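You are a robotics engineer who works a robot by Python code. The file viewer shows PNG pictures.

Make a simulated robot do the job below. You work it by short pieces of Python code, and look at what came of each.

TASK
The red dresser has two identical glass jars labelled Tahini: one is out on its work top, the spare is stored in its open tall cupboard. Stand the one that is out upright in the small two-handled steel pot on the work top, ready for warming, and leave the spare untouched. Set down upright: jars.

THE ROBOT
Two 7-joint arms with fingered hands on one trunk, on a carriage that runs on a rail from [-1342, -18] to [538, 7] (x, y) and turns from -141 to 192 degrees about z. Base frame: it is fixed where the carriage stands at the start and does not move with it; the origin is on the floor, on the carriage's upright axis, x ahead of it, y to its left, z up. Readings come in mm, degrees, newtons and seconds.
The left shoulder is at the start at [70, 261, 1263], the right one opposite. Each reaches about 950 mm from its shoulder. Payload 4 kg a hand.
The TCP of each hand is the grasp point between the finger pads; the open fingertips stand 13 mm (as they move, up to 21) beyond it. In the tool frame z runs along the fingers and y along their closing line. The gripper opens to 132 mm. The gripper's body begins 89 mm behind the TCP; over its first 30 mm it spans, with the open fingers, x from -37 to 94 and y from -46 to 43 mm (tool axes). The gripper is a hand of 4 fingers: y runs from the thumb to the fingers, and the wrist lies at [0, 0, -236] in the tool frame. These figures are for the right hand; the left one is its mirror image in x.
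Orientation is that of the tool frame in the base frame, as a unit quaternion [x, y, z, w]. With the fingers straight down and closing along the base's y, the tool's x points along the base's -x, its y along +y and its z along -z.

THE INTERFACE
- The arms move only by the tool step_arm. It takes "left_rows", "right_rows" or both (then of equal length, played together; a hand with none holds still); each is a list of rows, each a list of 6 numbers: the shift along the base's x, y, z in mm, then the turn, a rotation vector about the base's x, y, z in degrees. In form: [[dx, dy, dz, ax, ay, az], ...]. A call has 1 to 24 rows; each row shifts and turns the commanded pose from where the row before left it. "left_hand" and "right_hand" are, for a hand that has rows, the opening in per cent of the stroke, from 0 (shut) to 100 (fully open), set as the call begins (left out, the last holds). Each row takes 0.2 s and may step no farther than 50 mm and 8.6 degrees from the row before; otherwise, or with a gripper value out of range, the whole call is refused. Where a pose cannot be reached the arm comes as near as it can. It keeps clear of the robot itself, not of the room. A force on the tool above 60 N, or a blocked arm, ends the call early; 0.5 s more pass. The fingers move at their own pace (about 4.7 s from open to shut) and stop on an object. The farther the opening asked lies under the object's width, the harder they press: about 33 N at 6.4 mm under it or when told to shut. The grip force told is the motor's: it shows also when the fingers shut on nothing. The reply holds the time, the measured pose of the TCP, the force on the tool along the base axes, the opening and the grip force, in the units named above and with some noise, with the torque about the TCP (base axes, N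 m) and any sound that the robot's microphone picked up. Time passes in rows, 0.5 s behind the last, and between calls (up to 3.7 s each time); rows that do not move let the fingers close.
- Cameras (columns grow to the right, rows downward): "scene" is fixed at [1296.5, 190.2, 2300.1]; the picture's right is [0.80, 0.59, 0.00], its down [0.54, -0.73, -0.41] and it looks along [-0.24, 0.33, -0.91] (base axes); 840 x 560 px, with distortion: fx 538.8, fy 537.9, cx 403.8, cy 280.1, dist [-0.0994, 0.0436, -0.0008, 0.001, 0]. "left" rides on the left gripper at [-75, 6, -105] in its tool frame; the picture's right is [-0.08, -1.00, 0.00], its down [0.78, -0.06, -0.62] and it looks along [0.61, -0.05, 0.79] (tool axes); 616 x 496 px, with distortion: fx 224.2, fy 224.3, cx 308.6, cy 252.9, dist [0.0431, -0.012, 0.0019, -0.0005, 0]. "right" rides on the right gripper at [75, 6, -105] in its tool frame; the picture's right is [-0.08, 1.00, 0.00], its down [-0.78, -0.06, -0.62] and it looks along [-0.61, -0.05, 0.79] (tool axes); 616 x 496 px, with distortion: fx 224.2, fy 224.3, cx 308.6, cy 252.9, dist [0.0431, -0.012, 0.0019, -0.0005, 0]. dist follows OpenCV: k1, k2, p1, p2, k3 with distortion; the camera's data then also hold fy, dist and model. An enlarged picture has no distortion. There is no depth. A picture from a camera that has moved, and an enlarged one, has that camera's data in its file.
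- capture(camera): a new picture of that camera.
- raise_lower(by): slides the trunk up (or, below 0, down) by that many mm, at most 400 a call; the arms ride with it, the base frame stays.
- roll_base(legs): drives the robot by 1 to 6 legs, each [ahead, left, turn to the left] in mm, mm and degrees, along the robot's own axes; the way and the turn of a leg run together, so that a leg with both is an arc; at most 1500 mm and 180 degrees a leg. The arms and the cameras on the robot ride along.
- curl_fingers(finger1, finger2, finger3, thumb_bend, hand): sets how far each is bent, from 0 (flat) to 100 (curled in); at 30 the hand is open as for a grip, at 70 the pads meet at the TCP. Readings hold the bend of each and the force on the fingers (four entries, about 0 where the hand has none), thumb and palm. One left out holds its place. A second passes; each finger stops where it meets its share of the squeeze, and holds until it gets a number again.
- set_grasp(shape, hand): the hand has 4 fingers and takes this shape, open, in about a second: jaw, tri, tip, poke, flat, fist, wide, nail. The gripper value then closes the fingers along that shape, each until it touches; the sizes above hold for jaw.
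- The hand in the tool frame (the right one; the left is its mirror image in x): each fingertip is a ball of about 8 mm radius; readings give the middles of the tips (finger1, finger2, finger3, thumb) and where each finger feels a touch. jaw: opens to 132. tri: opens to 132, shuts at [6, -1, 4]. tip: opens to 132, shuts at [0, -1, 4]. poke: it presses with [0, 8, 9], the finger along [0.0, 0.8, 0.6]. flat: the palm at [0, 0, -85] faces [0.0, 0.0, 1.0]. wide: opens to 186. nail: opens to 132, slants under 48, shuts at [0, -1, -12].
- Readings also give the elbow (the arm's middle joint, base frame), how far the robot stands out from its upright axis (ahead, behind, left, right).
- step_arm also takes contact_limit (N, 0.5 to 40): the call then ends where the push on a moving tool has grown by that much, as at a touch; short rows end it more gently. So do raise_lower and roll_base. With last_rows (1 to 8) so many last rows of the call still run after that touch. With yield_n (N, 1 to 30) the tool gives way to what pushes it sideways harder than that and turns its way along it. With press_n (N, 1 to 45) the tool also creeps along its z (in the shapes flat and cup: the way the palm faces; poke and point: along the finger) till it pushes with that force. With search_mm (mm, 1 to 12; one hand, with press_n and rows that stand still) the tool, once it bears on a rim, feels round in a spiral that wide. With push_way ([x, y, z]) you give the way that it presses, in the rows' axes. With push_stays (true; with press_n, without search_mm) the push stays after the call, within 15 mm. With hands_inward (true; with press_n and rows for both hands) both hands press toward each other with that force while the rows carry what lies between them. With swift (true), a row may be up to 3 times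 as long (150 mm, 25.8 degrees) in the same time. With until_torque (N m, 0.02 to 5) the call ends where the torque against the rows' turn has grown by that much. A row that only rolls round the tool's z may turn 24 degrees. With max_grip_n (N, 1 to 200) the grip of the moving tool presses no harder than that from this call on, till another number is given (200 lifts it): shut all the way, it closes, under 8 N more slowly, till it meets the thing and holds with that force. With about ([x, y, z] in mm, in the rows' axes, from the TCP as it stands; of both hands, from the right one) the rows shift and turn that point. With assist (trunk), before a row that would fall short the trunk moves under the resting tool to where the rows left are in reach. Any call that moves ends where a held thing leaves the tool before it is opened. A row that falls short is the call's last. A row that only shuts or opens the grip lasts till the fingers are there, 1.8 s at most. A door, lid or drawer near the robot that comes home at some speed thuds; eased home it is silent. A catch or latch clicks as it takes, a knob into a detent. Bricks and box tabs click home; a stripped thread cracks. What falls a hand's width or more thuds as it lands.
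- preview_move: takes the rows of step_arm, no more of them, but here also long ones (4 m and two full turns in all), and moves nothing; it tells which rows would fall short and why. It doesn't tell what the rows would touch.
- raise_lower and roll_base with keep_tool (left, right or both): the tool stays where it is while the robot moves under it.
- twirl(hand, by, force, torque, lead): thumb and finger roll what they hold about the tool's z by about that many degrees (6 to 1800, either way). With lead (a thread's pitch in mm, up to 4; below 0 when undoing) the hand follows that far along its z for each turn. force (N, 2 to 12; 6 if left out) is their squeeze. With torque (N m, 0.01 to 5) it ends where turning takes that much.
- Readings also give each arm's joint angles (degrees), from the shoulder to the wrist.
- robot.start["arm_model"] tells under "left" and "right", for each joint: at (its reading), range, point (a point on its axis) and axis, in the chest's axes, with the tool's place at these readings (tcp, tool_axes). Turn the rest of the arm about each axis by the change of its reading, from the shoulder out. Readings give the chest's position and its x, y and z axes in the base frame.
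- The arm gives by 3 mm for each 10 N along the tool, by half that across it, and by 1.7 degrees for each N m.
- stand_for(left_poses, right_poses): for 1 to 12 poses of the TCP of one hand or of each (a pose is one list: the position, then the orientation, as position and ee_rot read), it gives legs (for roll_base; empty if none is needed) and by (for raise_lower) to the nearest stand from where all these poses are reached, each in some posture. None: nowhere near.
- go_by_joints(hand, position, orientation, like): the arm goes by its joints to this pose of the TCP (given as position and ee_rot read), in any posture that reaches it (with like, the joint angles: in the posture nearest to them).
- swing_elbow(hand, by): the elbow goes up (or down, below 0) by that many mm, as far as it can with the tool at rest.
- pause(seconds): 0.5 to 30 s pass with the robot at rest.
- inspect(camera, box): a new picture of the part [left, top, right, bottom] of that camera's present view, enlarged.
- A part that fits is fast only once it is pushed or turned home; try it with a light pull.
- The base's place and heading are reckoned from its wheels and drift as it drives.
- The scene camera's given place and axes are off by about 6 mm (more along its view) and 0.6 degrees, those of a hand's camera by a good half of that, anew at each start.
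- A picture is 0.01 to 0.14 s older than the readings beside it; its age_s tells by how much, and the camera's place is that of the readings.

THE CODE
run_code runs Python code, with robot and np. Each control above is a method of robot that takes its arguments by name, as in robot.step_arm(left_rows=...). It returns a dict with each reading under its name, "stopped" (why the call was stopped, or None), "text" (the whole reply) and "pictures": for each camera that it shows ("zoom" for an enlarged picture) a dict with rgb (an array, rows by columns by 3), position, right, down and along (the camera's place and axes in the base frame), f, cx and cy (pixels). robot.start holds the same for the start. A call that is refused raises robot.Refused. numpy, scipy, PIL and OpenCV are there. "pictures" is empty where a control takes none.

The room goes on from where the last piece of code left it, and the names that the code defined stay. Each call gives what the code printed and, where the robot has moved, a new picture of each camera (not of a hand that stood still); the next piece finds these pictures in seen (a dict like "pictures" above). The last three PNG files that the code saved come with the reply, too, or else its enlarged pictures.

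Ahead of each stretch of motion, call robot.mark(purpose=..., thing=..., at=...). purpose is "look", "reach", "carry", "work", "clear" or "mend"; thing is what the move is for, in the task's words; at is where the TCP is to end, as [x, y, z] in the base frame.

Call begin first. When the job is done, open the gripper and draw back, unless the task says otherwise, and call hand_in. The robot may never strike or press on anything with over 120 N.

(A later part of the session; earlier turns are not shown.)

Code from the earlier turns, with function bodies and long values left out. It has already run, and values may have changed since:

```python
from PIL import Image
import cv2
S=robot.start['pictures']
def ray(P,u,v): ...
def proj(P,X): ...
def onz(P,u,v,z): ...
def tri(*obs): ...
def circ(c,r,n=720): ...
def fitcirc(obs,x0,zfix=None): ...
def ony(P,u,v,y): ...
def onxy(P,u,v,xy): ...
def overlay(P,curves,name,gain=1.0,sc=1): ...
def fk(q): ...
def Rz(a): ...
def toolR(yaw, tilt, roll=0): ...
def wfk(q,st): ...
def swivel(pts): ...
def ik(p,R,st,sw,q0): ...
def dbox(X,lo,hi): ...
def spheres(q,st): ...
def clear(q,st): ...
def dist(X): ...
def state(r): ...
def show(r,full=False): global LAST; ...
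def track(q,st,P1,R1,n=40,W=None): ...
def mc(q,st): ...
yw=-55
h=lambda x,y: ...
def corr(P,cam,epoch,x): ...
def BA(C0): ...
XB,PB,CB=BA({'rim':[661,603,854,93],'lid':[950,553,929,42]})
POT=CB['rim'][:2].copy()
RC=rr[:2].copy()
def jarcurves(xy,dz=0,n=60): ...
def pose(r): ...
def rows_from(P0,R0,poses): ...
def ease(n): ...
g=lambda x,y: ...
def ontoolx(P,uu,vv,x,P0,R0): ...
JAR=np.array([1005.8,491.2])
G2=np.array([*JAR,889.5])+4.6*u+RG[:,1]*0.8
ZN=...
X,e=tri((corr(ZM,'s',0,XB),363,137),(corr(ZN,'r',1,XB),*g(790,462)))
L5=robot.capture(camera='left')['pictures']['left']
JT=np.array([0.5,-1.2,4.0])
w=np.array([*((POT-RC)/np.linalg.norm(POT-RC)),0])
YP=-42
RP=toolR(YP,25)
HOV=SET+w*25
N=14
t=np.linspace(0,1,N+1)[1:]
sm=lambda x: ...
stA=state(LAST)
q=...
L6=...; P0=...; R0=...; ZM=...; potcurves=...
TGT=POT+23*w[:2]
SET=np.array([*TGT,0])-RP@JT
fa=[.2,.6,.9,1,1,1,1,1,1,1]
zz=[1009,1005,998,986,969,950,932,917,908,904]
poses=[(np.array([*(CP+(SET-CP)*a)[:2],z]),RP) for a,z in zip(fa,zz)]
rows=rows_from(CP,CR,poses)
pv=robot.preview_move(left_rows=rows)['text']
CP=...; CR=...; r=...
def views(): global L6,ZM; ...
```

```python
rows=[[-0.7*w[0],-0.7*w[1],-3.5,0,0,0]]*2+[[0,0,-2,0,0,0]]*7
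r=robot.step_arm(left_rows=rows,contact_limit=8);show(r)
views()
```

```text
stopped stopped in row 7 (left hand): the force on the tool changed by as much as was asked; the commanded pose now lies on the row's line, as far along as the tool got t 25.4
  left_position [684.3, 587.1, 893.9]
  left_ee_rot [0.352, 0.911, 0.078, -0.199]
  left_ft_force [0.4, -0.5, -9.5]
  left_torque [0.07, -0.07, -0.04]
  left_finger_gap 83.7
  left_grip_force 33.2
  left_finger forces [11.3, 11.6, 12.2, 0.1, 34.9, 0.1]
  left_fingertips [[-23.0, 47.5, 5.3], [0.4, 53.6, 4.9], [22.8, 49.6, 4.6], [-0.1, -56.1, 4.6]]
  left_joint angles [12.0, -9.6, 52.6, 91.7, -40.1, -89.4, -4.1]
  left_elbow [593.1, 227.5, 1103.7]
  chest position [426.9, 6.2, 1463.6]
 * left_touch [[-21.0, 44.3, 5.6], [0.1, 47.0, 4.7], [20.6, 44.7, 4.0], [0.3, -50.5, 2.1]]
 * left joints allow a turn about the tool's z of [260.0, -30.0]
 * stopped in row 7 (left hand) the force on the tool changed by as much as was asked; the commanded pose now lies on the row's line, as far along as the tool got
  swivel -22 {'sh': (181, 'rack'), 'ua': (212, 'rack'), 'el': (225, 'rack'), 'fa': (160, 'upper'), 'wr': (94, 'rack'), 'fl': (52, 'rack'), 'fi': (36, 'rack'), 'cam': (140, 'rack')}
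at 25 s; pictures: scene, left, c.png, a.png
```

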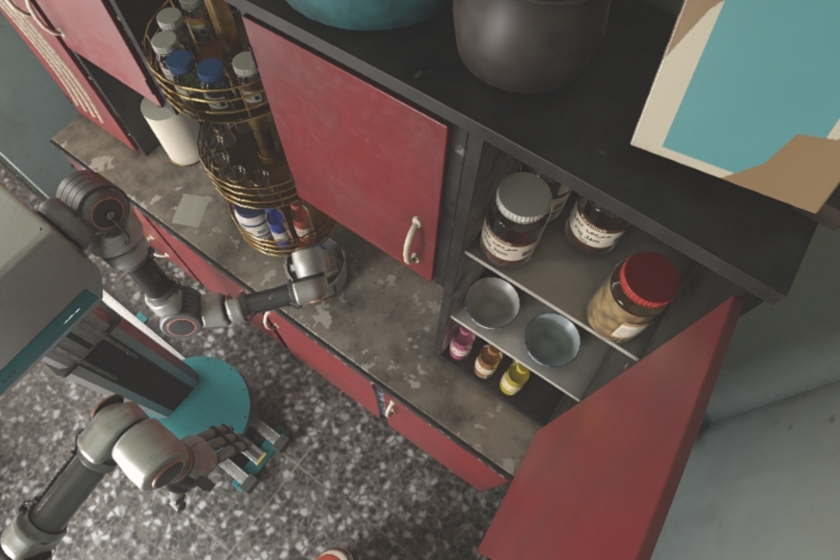

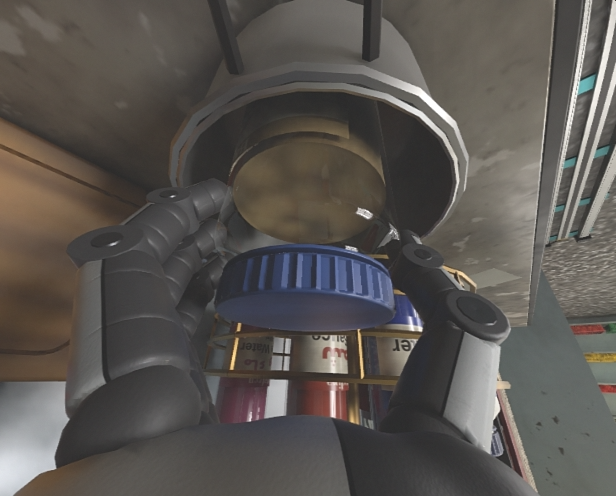

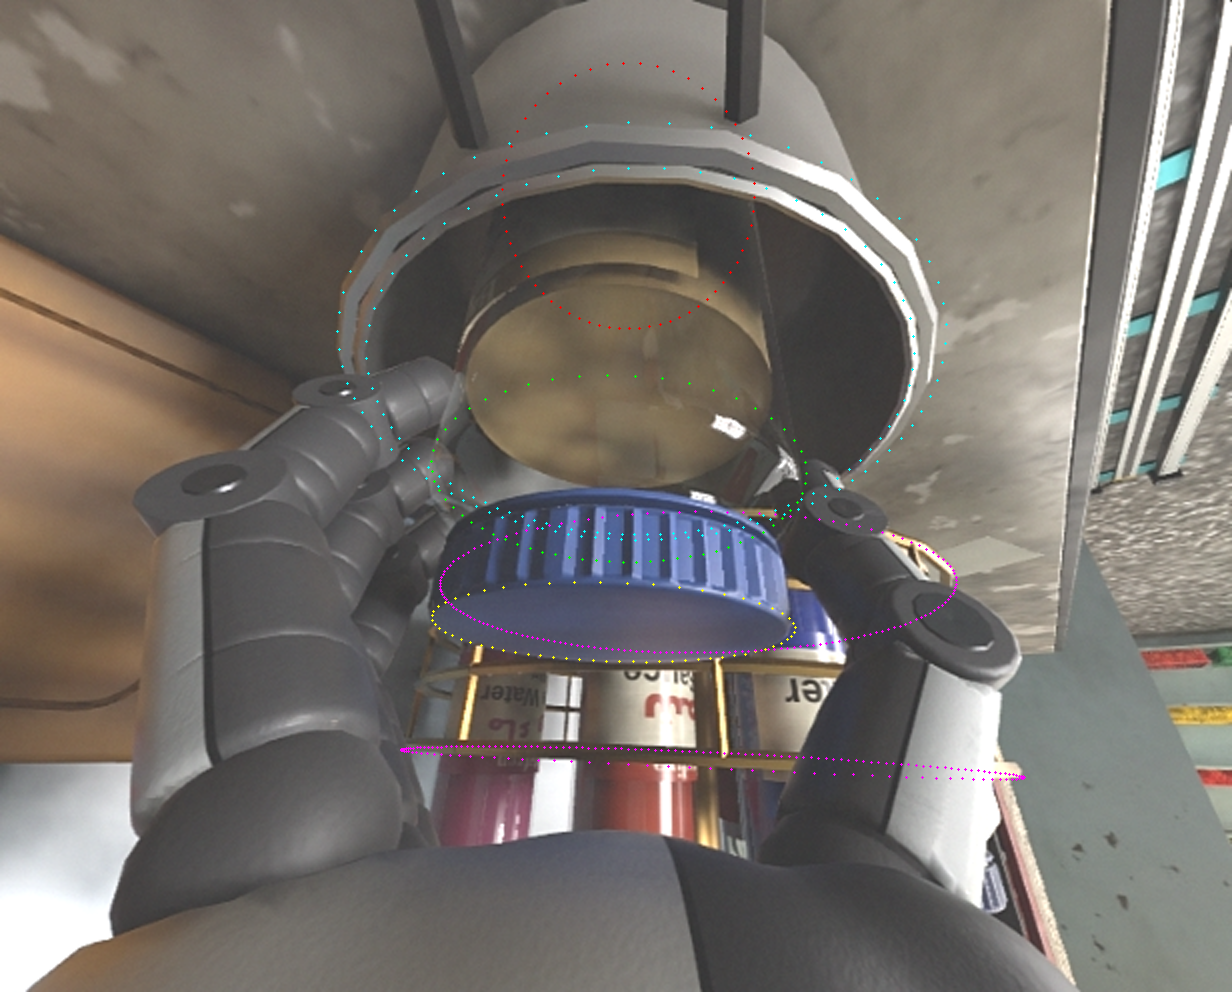

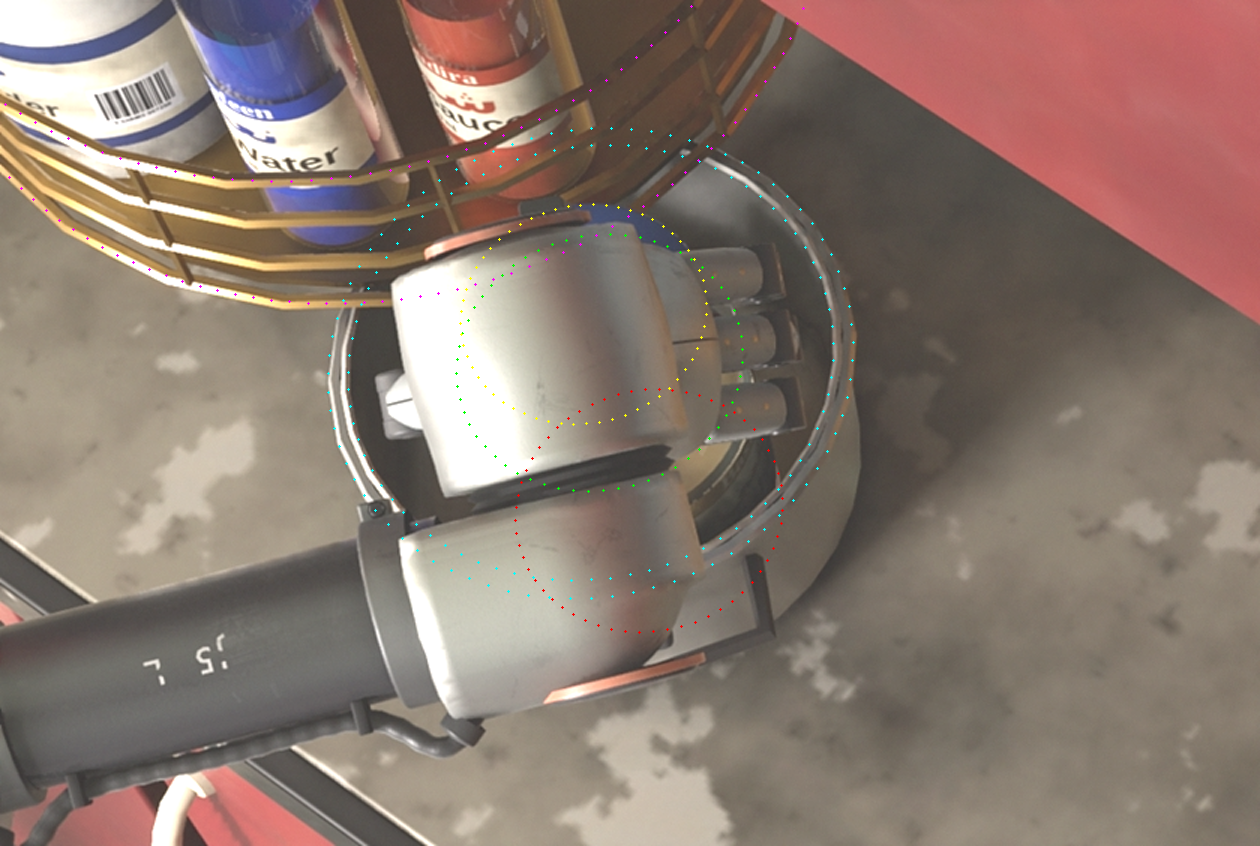

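```python
r=robot.step_arm(left_rows=[[0,0,-1.5,0,0,0],[0,0,-1.0,0,0,0]]);show(r)
if r['left_ft_force'][2]>-5:
    P0,R0=pose(r)
    OUT=np.array([800,430,1020.])
    robot.mark(purpose='clear',thing='Tahini jar standing in the pot',at=OUT.tolist())
    r=robot.step_arm(left_rows=[[0]*6],left_hand=100);show(r)
views()
```

```text
stopped None t 26.0
  left_position [684.0, 586.9, 893.7]
  left_ee_rot [0.352, 0.911, 0.079, -0.199]
  left_ft_force [0.2, 0.5, -6.2]
  left_torque [-0.05, -0.07, 0.02]
  left_finger_gap 83.7
  left_grip_force 32.9
  left_finger forces [11.3, 11.7, 12.5, 0.0, 34.5, 0.1]
  left_fingertips [[-23.0, 47.5, 5.3], [0.4, 53.6, 4.9], [22.8, 49.6, 4.6], [-0.1, -56.1, 4.6]]
  left_joint angles [12.0, -9.7, 52.6, 91.6, -40.1, -89.3, -4.0]
  left_elbow [591.5, 223.8, 1103.0]
  chest position [426.7, 5.0, 1464.0]
 * left_touch [[-20.7, 43.6, 5.9], [0.1, 48.0, 5.4], [20.7, 44.9, 4.9], [0.0, -49.8, 1.4]]
 * left joints allow a turn about the tool's z of [260.0, -30.0]
  swivel -23 {'sh': (182, 'rack'), 'ua': (213, 'rack'), 'el': (227, 'rack'), 'fa': (161, 'rack'), 'wr': (95, 'rack'), 'fl': (53, 'rack'), 'fi': (37, 'rack'), 'cam': (141, 'rack')}
at 26 s; pictures: scene, c.png, a.png
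```

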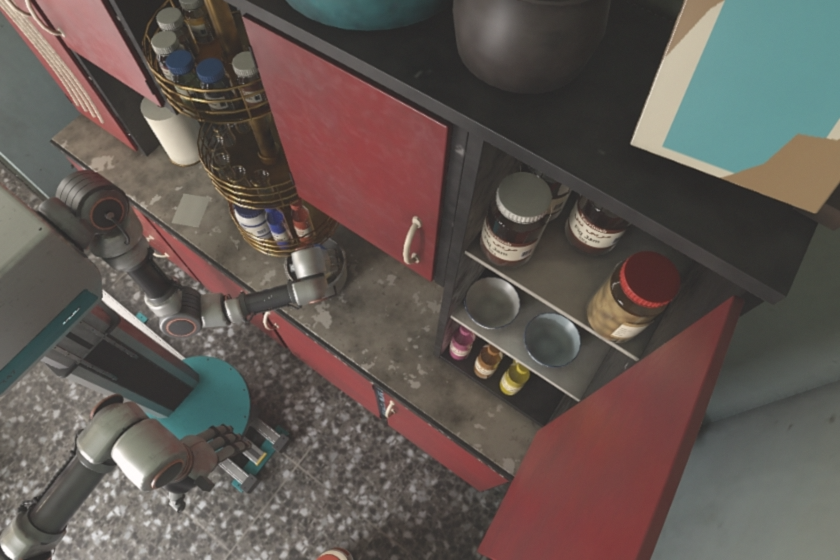

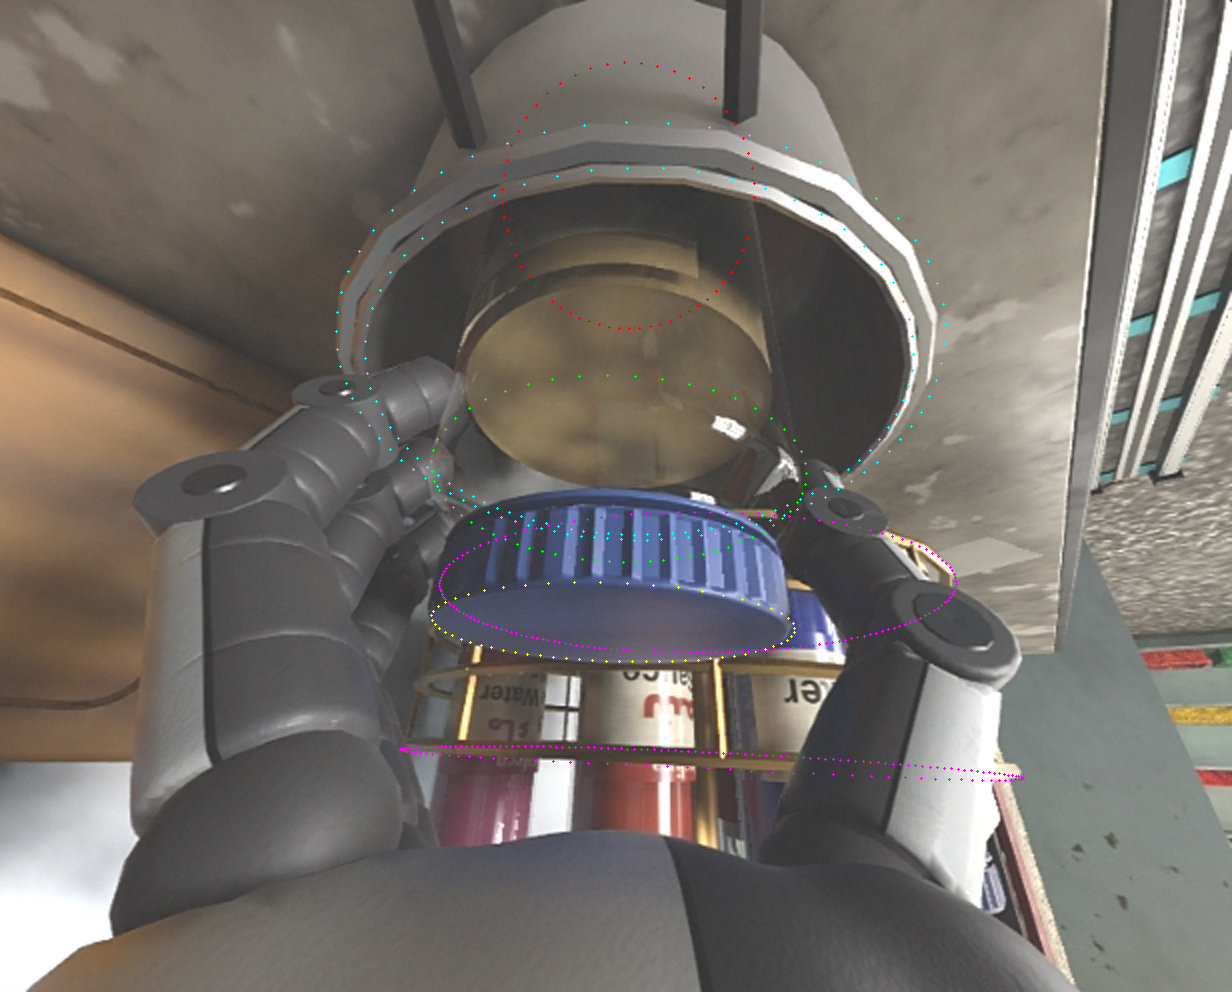

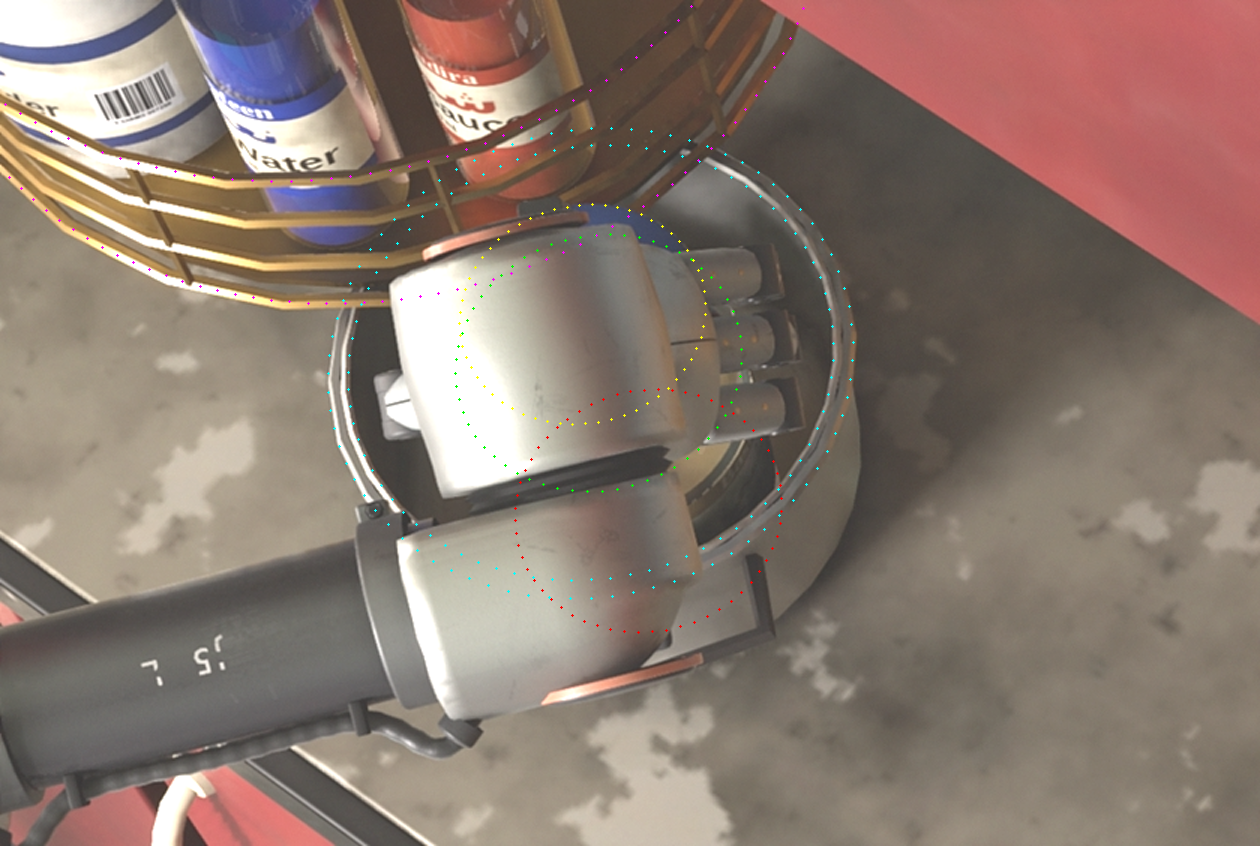

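```python
P0,R0=pose(LAST);up=Rz(YP)[:,0]
OUT=P0+up*185+[0,0,115];C1=P0+up*55+[0,0,90]
poses=[((1-s)**2*P0+2*s*(1-s)*C1+s*s*OUT,R0) for s in ease(10)]
rows=rows_from(P0,R0,poses)
q=np.array(LAST['left_joint angles']);stA=state(LAST)
for P,R in poses:
    q=track(q,stA,P,R,3)[-1];print(P,q,mc(q,stA))
pv=robot.preview_move(left_rows=rows)['text'];print(pv)
robot.mark(purpose='clear',thing='Tahini jar standing in the pot',at=OUT.round().tolist())
r=robot.step_arm(left_rows=[[0]*6],left_hand=100);show(r)
if pv.startswith('every row') and r['stopped'] is None and r['left_finger_gap']>122 and max(r['left_finger forces'])<1:
    r=robot.step_arm(left_rows=rows);show(r)
ZM=robot.inspect(camera='scene',box=[265,215,375,315])['pictures']['zoom']
L7=robot.inspect(camera='left',box=[190,90,430,350])['pictures']['zoom']
```

```text
[686.3 584.8 898.7] [ 12.1  -9.7  52.6  92.3 -40.2 -89.9  -4.5] (37, 'fi', 'rack')
[693.1 578.7 911.7] [ 12.9 -10.4  51.8  94.1 -41.2 -91.8  -5. ] (46, 'fi', 'rack')
[704.3 568.7 929.5] [ 14.2 -11.4  50.6  96.3 -43.  -94.3  -5.5] (61, 'fi', 'rack')
[719.7 554.8 949. ] [ 15.9 -12.6  48.9  98.1 -45.3 -96.9  -5.6] (82, 'fi', 'rack')
[738.8 537.6 967.5] [ 17.8 -14.1  46.8  99.2 -47.9 -99.4  -5.1] (87, 'wr', 'upper')
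[760.4 518.1 983. ] [  19.9  -15.6   44.6   99.4  -50.7 -101.4   -3.9] (97, 'wr', 'upper')
[782.3 498.3 994.9] [  21.9  -17.2   42.5   98.5  -53.1 -102.9   -2.1] (109, 'wr', 'door')
[ 802.   480.7 1002.8] [  23.6  -18.5   40.8   97.2  -55.  -103.8   -0.1] (120, 'wr', 'door')
[ 816.1  467.9 1007.2] [  24.9  -19.4   39.8   95.8  -56.2 -104.3    1.5] (130, 'wr', 'door')
[ 821.5  463.1 1008.7] [  25.3  -19.7   39.4   95.3  -56.6 -104.5    2.2] (134, 'wr', 'door')
every row is in reach
left fingertips at the last pose, as now bent (base frame): [[868.0, 486.0, 992.0], [855.0, 504.0, 1002.0], [838.0, 516.0, 1012.0], [783.0, 423.0, 1003.0]]
stopped None t 29.0
  left_position [683.4, 586.1, 894.9]
  left_ee_rot [0.352, 0.911, 0.079, -0.2]
  left_ft_force [0.0, 0.5, -0.3]
  left_torque [0.01, 0.03, -0.02]
  left_finger_gap 132.2
  left_grip_force 0.0
  left_finger forces [0.0, 0.0, 0.0, 0.1, 0.0, 0.0]
  left_fingertips [[-23.3, 74.2, 5.4], [-1.0, 73.4, 4.5], [22.8, 72.6, 5.1], [-0.3, -74.4, 3.6]]
  left_joint angles [12.0, -9.6, 52.6, 91.7, -40.2, -89.5, -4.1]
  left_elbow [594.9, 227.2, 1102.2]
  chest position [425.9, 4.5, 1463.9]
 * left_mean force [0.24, 0.03, -1.37]
 * left joints allow a turn about the tool's z of [260.0, -30.0]
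  swivel -22 {'sh': (183, 'rack'), 'ua': (213, 'rack'), 'el': (226, 'rack'), 'fa': (160, 'upper'), 'wr': (94, 'rack'), 'fl': (51, 'rack'), 'fi': (36, 'rack'), 'cam': (139, 'rack')}
stopped None t 32.1
  left_position [821.2, 463.2, 1007.3]
  left_ee_rot [0.352, 0.911, 0.079, -0.2]
  left_ft_force [0.2, -0.2, 0.2]
  left_torque [0.01, -0.01, -0.03]
  left_finger_gap 132.2
  left_grip_force 0.1
  left_finger forces [0.0, 0.0, 0.0, 0.0, 0.0, 0.0]
  left_fingertips [[-23.3, 74.2, 5.4], [-1.0, 73.4, 4.5], [22.8, 72.6, 5.1], [-0.3, -74.4, 3.6]]
  left_joint angles [17.9, -10.6, 25.3, 96.4, -43.5, -114.6, 11.3]
  left_elbow [636.2, 209.8, 1122.8]
  chest position [425.9, 4.5, 1463.8]
 * left joints allow a turn about the tool's z of [180.0, 0.0]
  swivel -22 {'sh': (183, 'rack'), 'ua': (216, 'rack'), 'el': (256, 'rack'), 'fa': (199, 'door'), 'wr': (134, 'door'), 'fl': (148, 'door'), 'fi': (195, 'upper'), 'cam': (248, 'tall')}
at 32 s; pictures: scene, left, 071_zoom.png, 072_zoom.png
```

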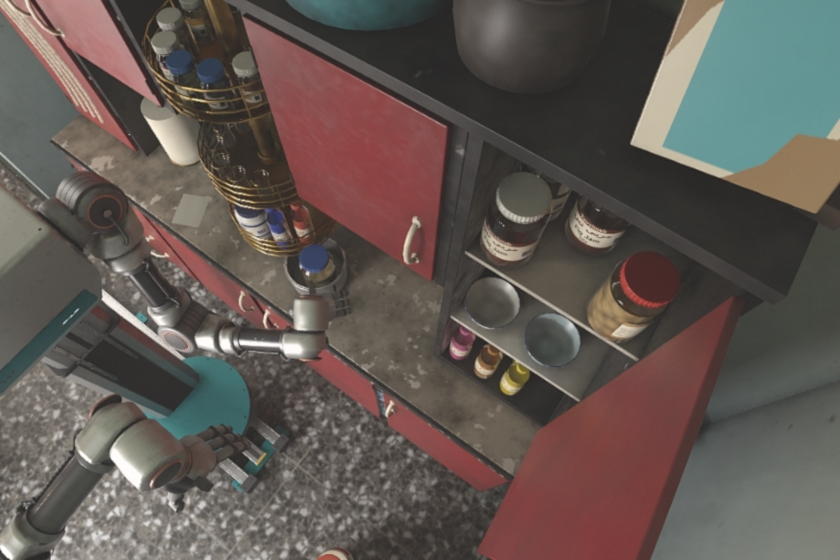

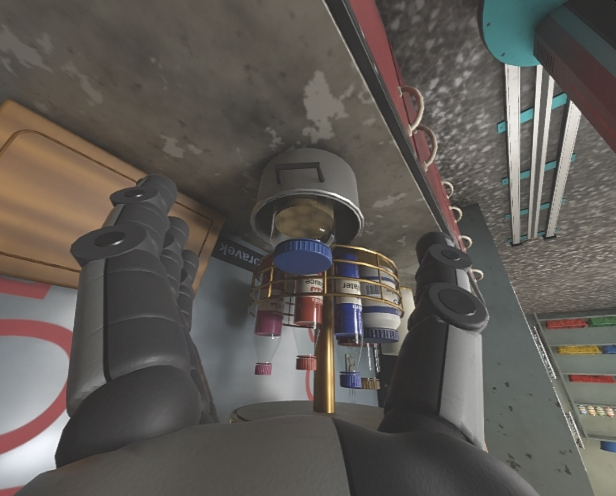

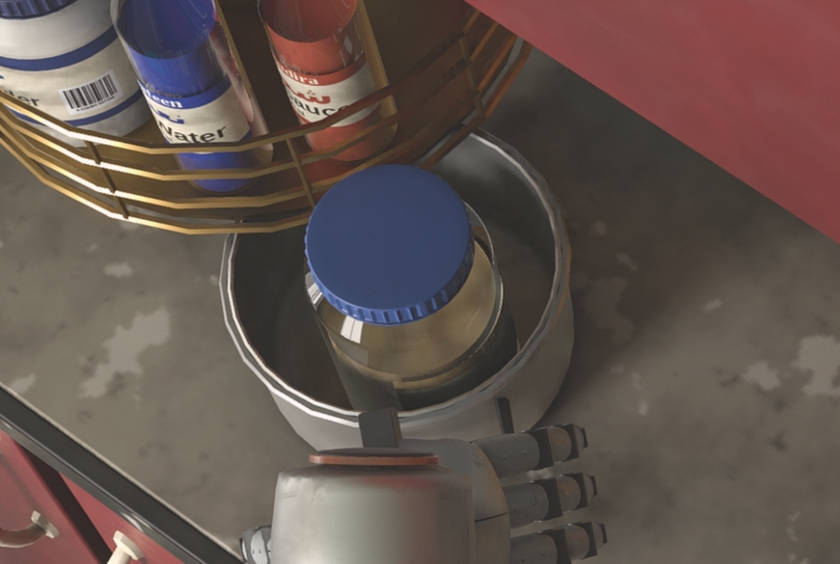

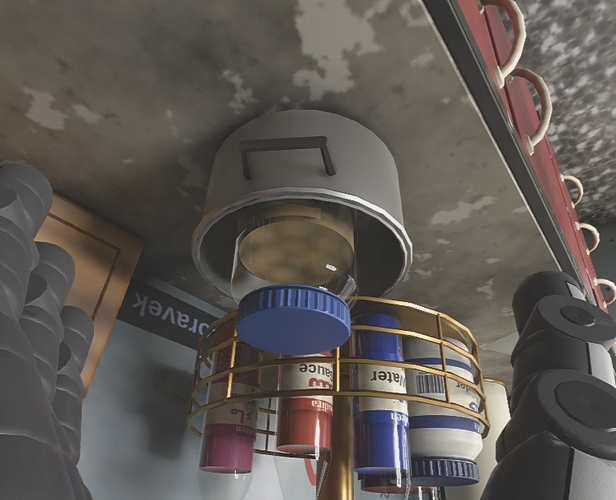

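```python
JF=(P0+R0@JT)[:2]
overlay(corr(L7,'l',1,XB),jarcurves(JF,4),'c.png',1.5,2)
overlay(corr(ZM,'s',0,XB),jarcurves(JF,4),'a.png',1.5,1.5)
now=robot.capture(camera='scene')['pictures']['scene']['rgb'].astype(float)
d=np.abs(cv2.GaussianBlur(now,(3,3),0)-cv2.GaussianBlur(S['scene']['rgb'].astype(float),(3,3),0)).max(2)
Image.fromarray(np.clip(d*4,0,255).astype(np.uint8)).save('d.png')
```

```text
at 32 s; pictures: c.png, a.png, d.png
```

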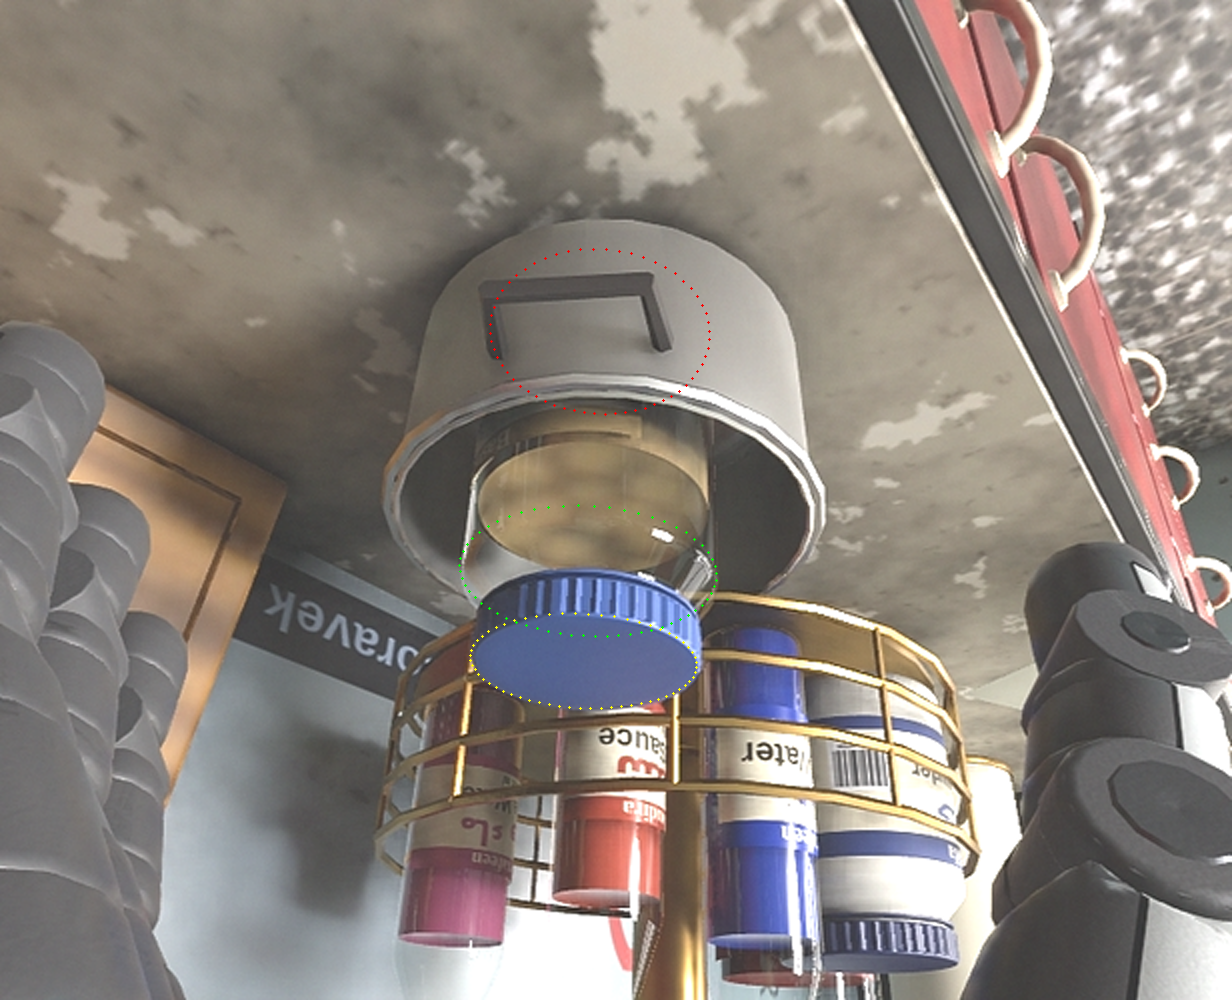

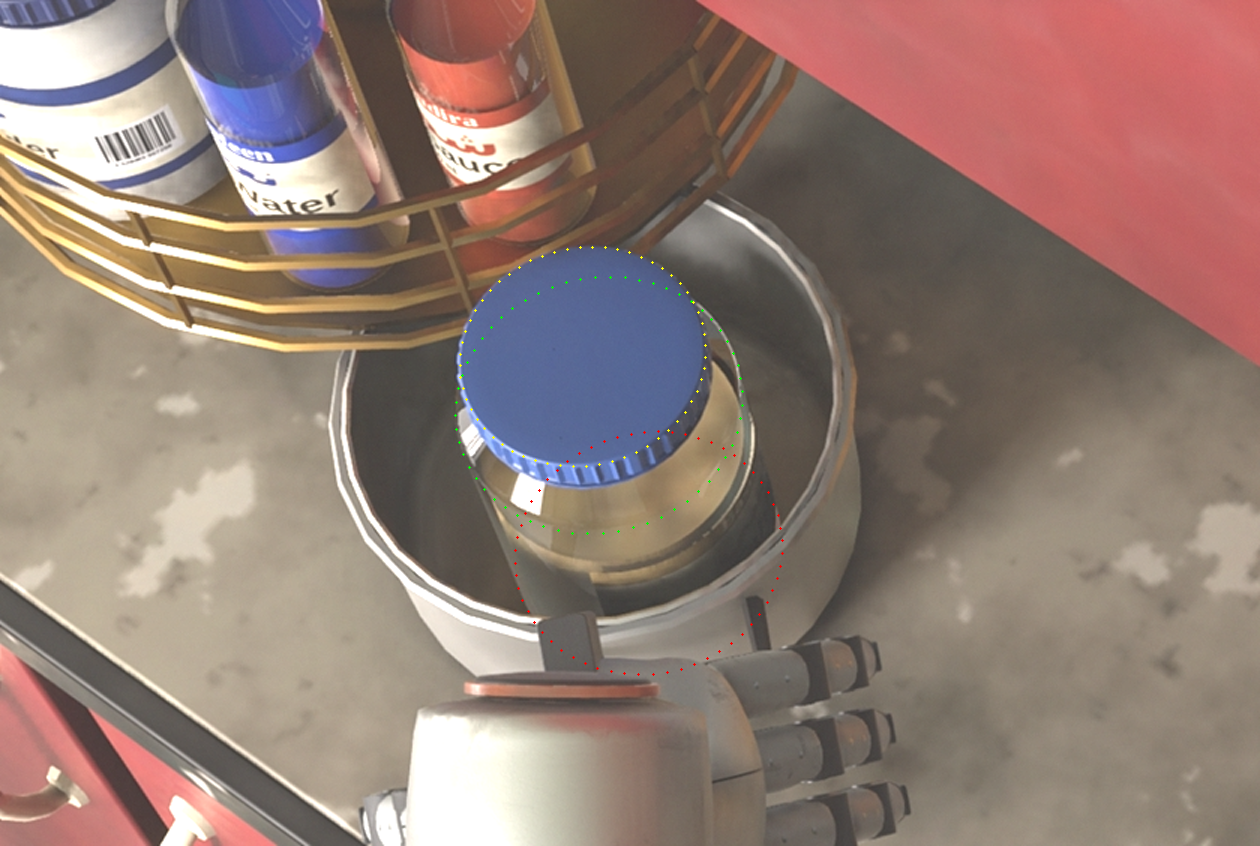

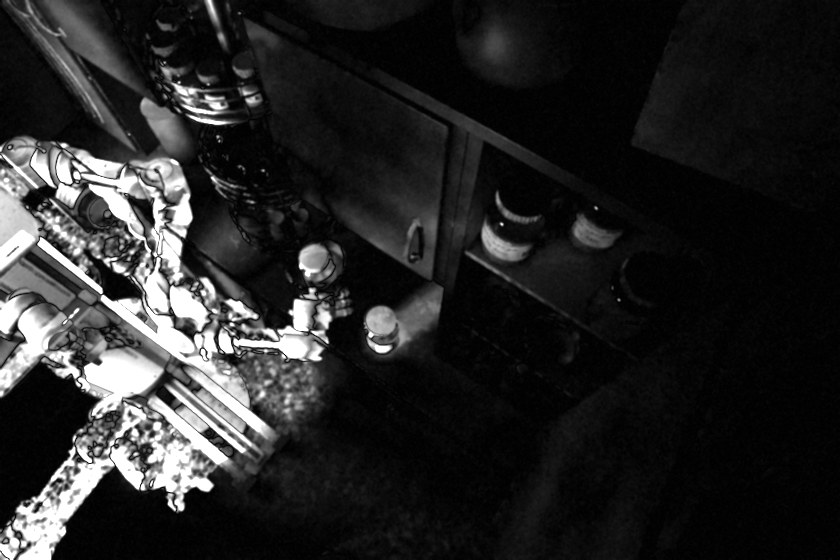

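Request:
hand_in()

```text
Handed in.
```

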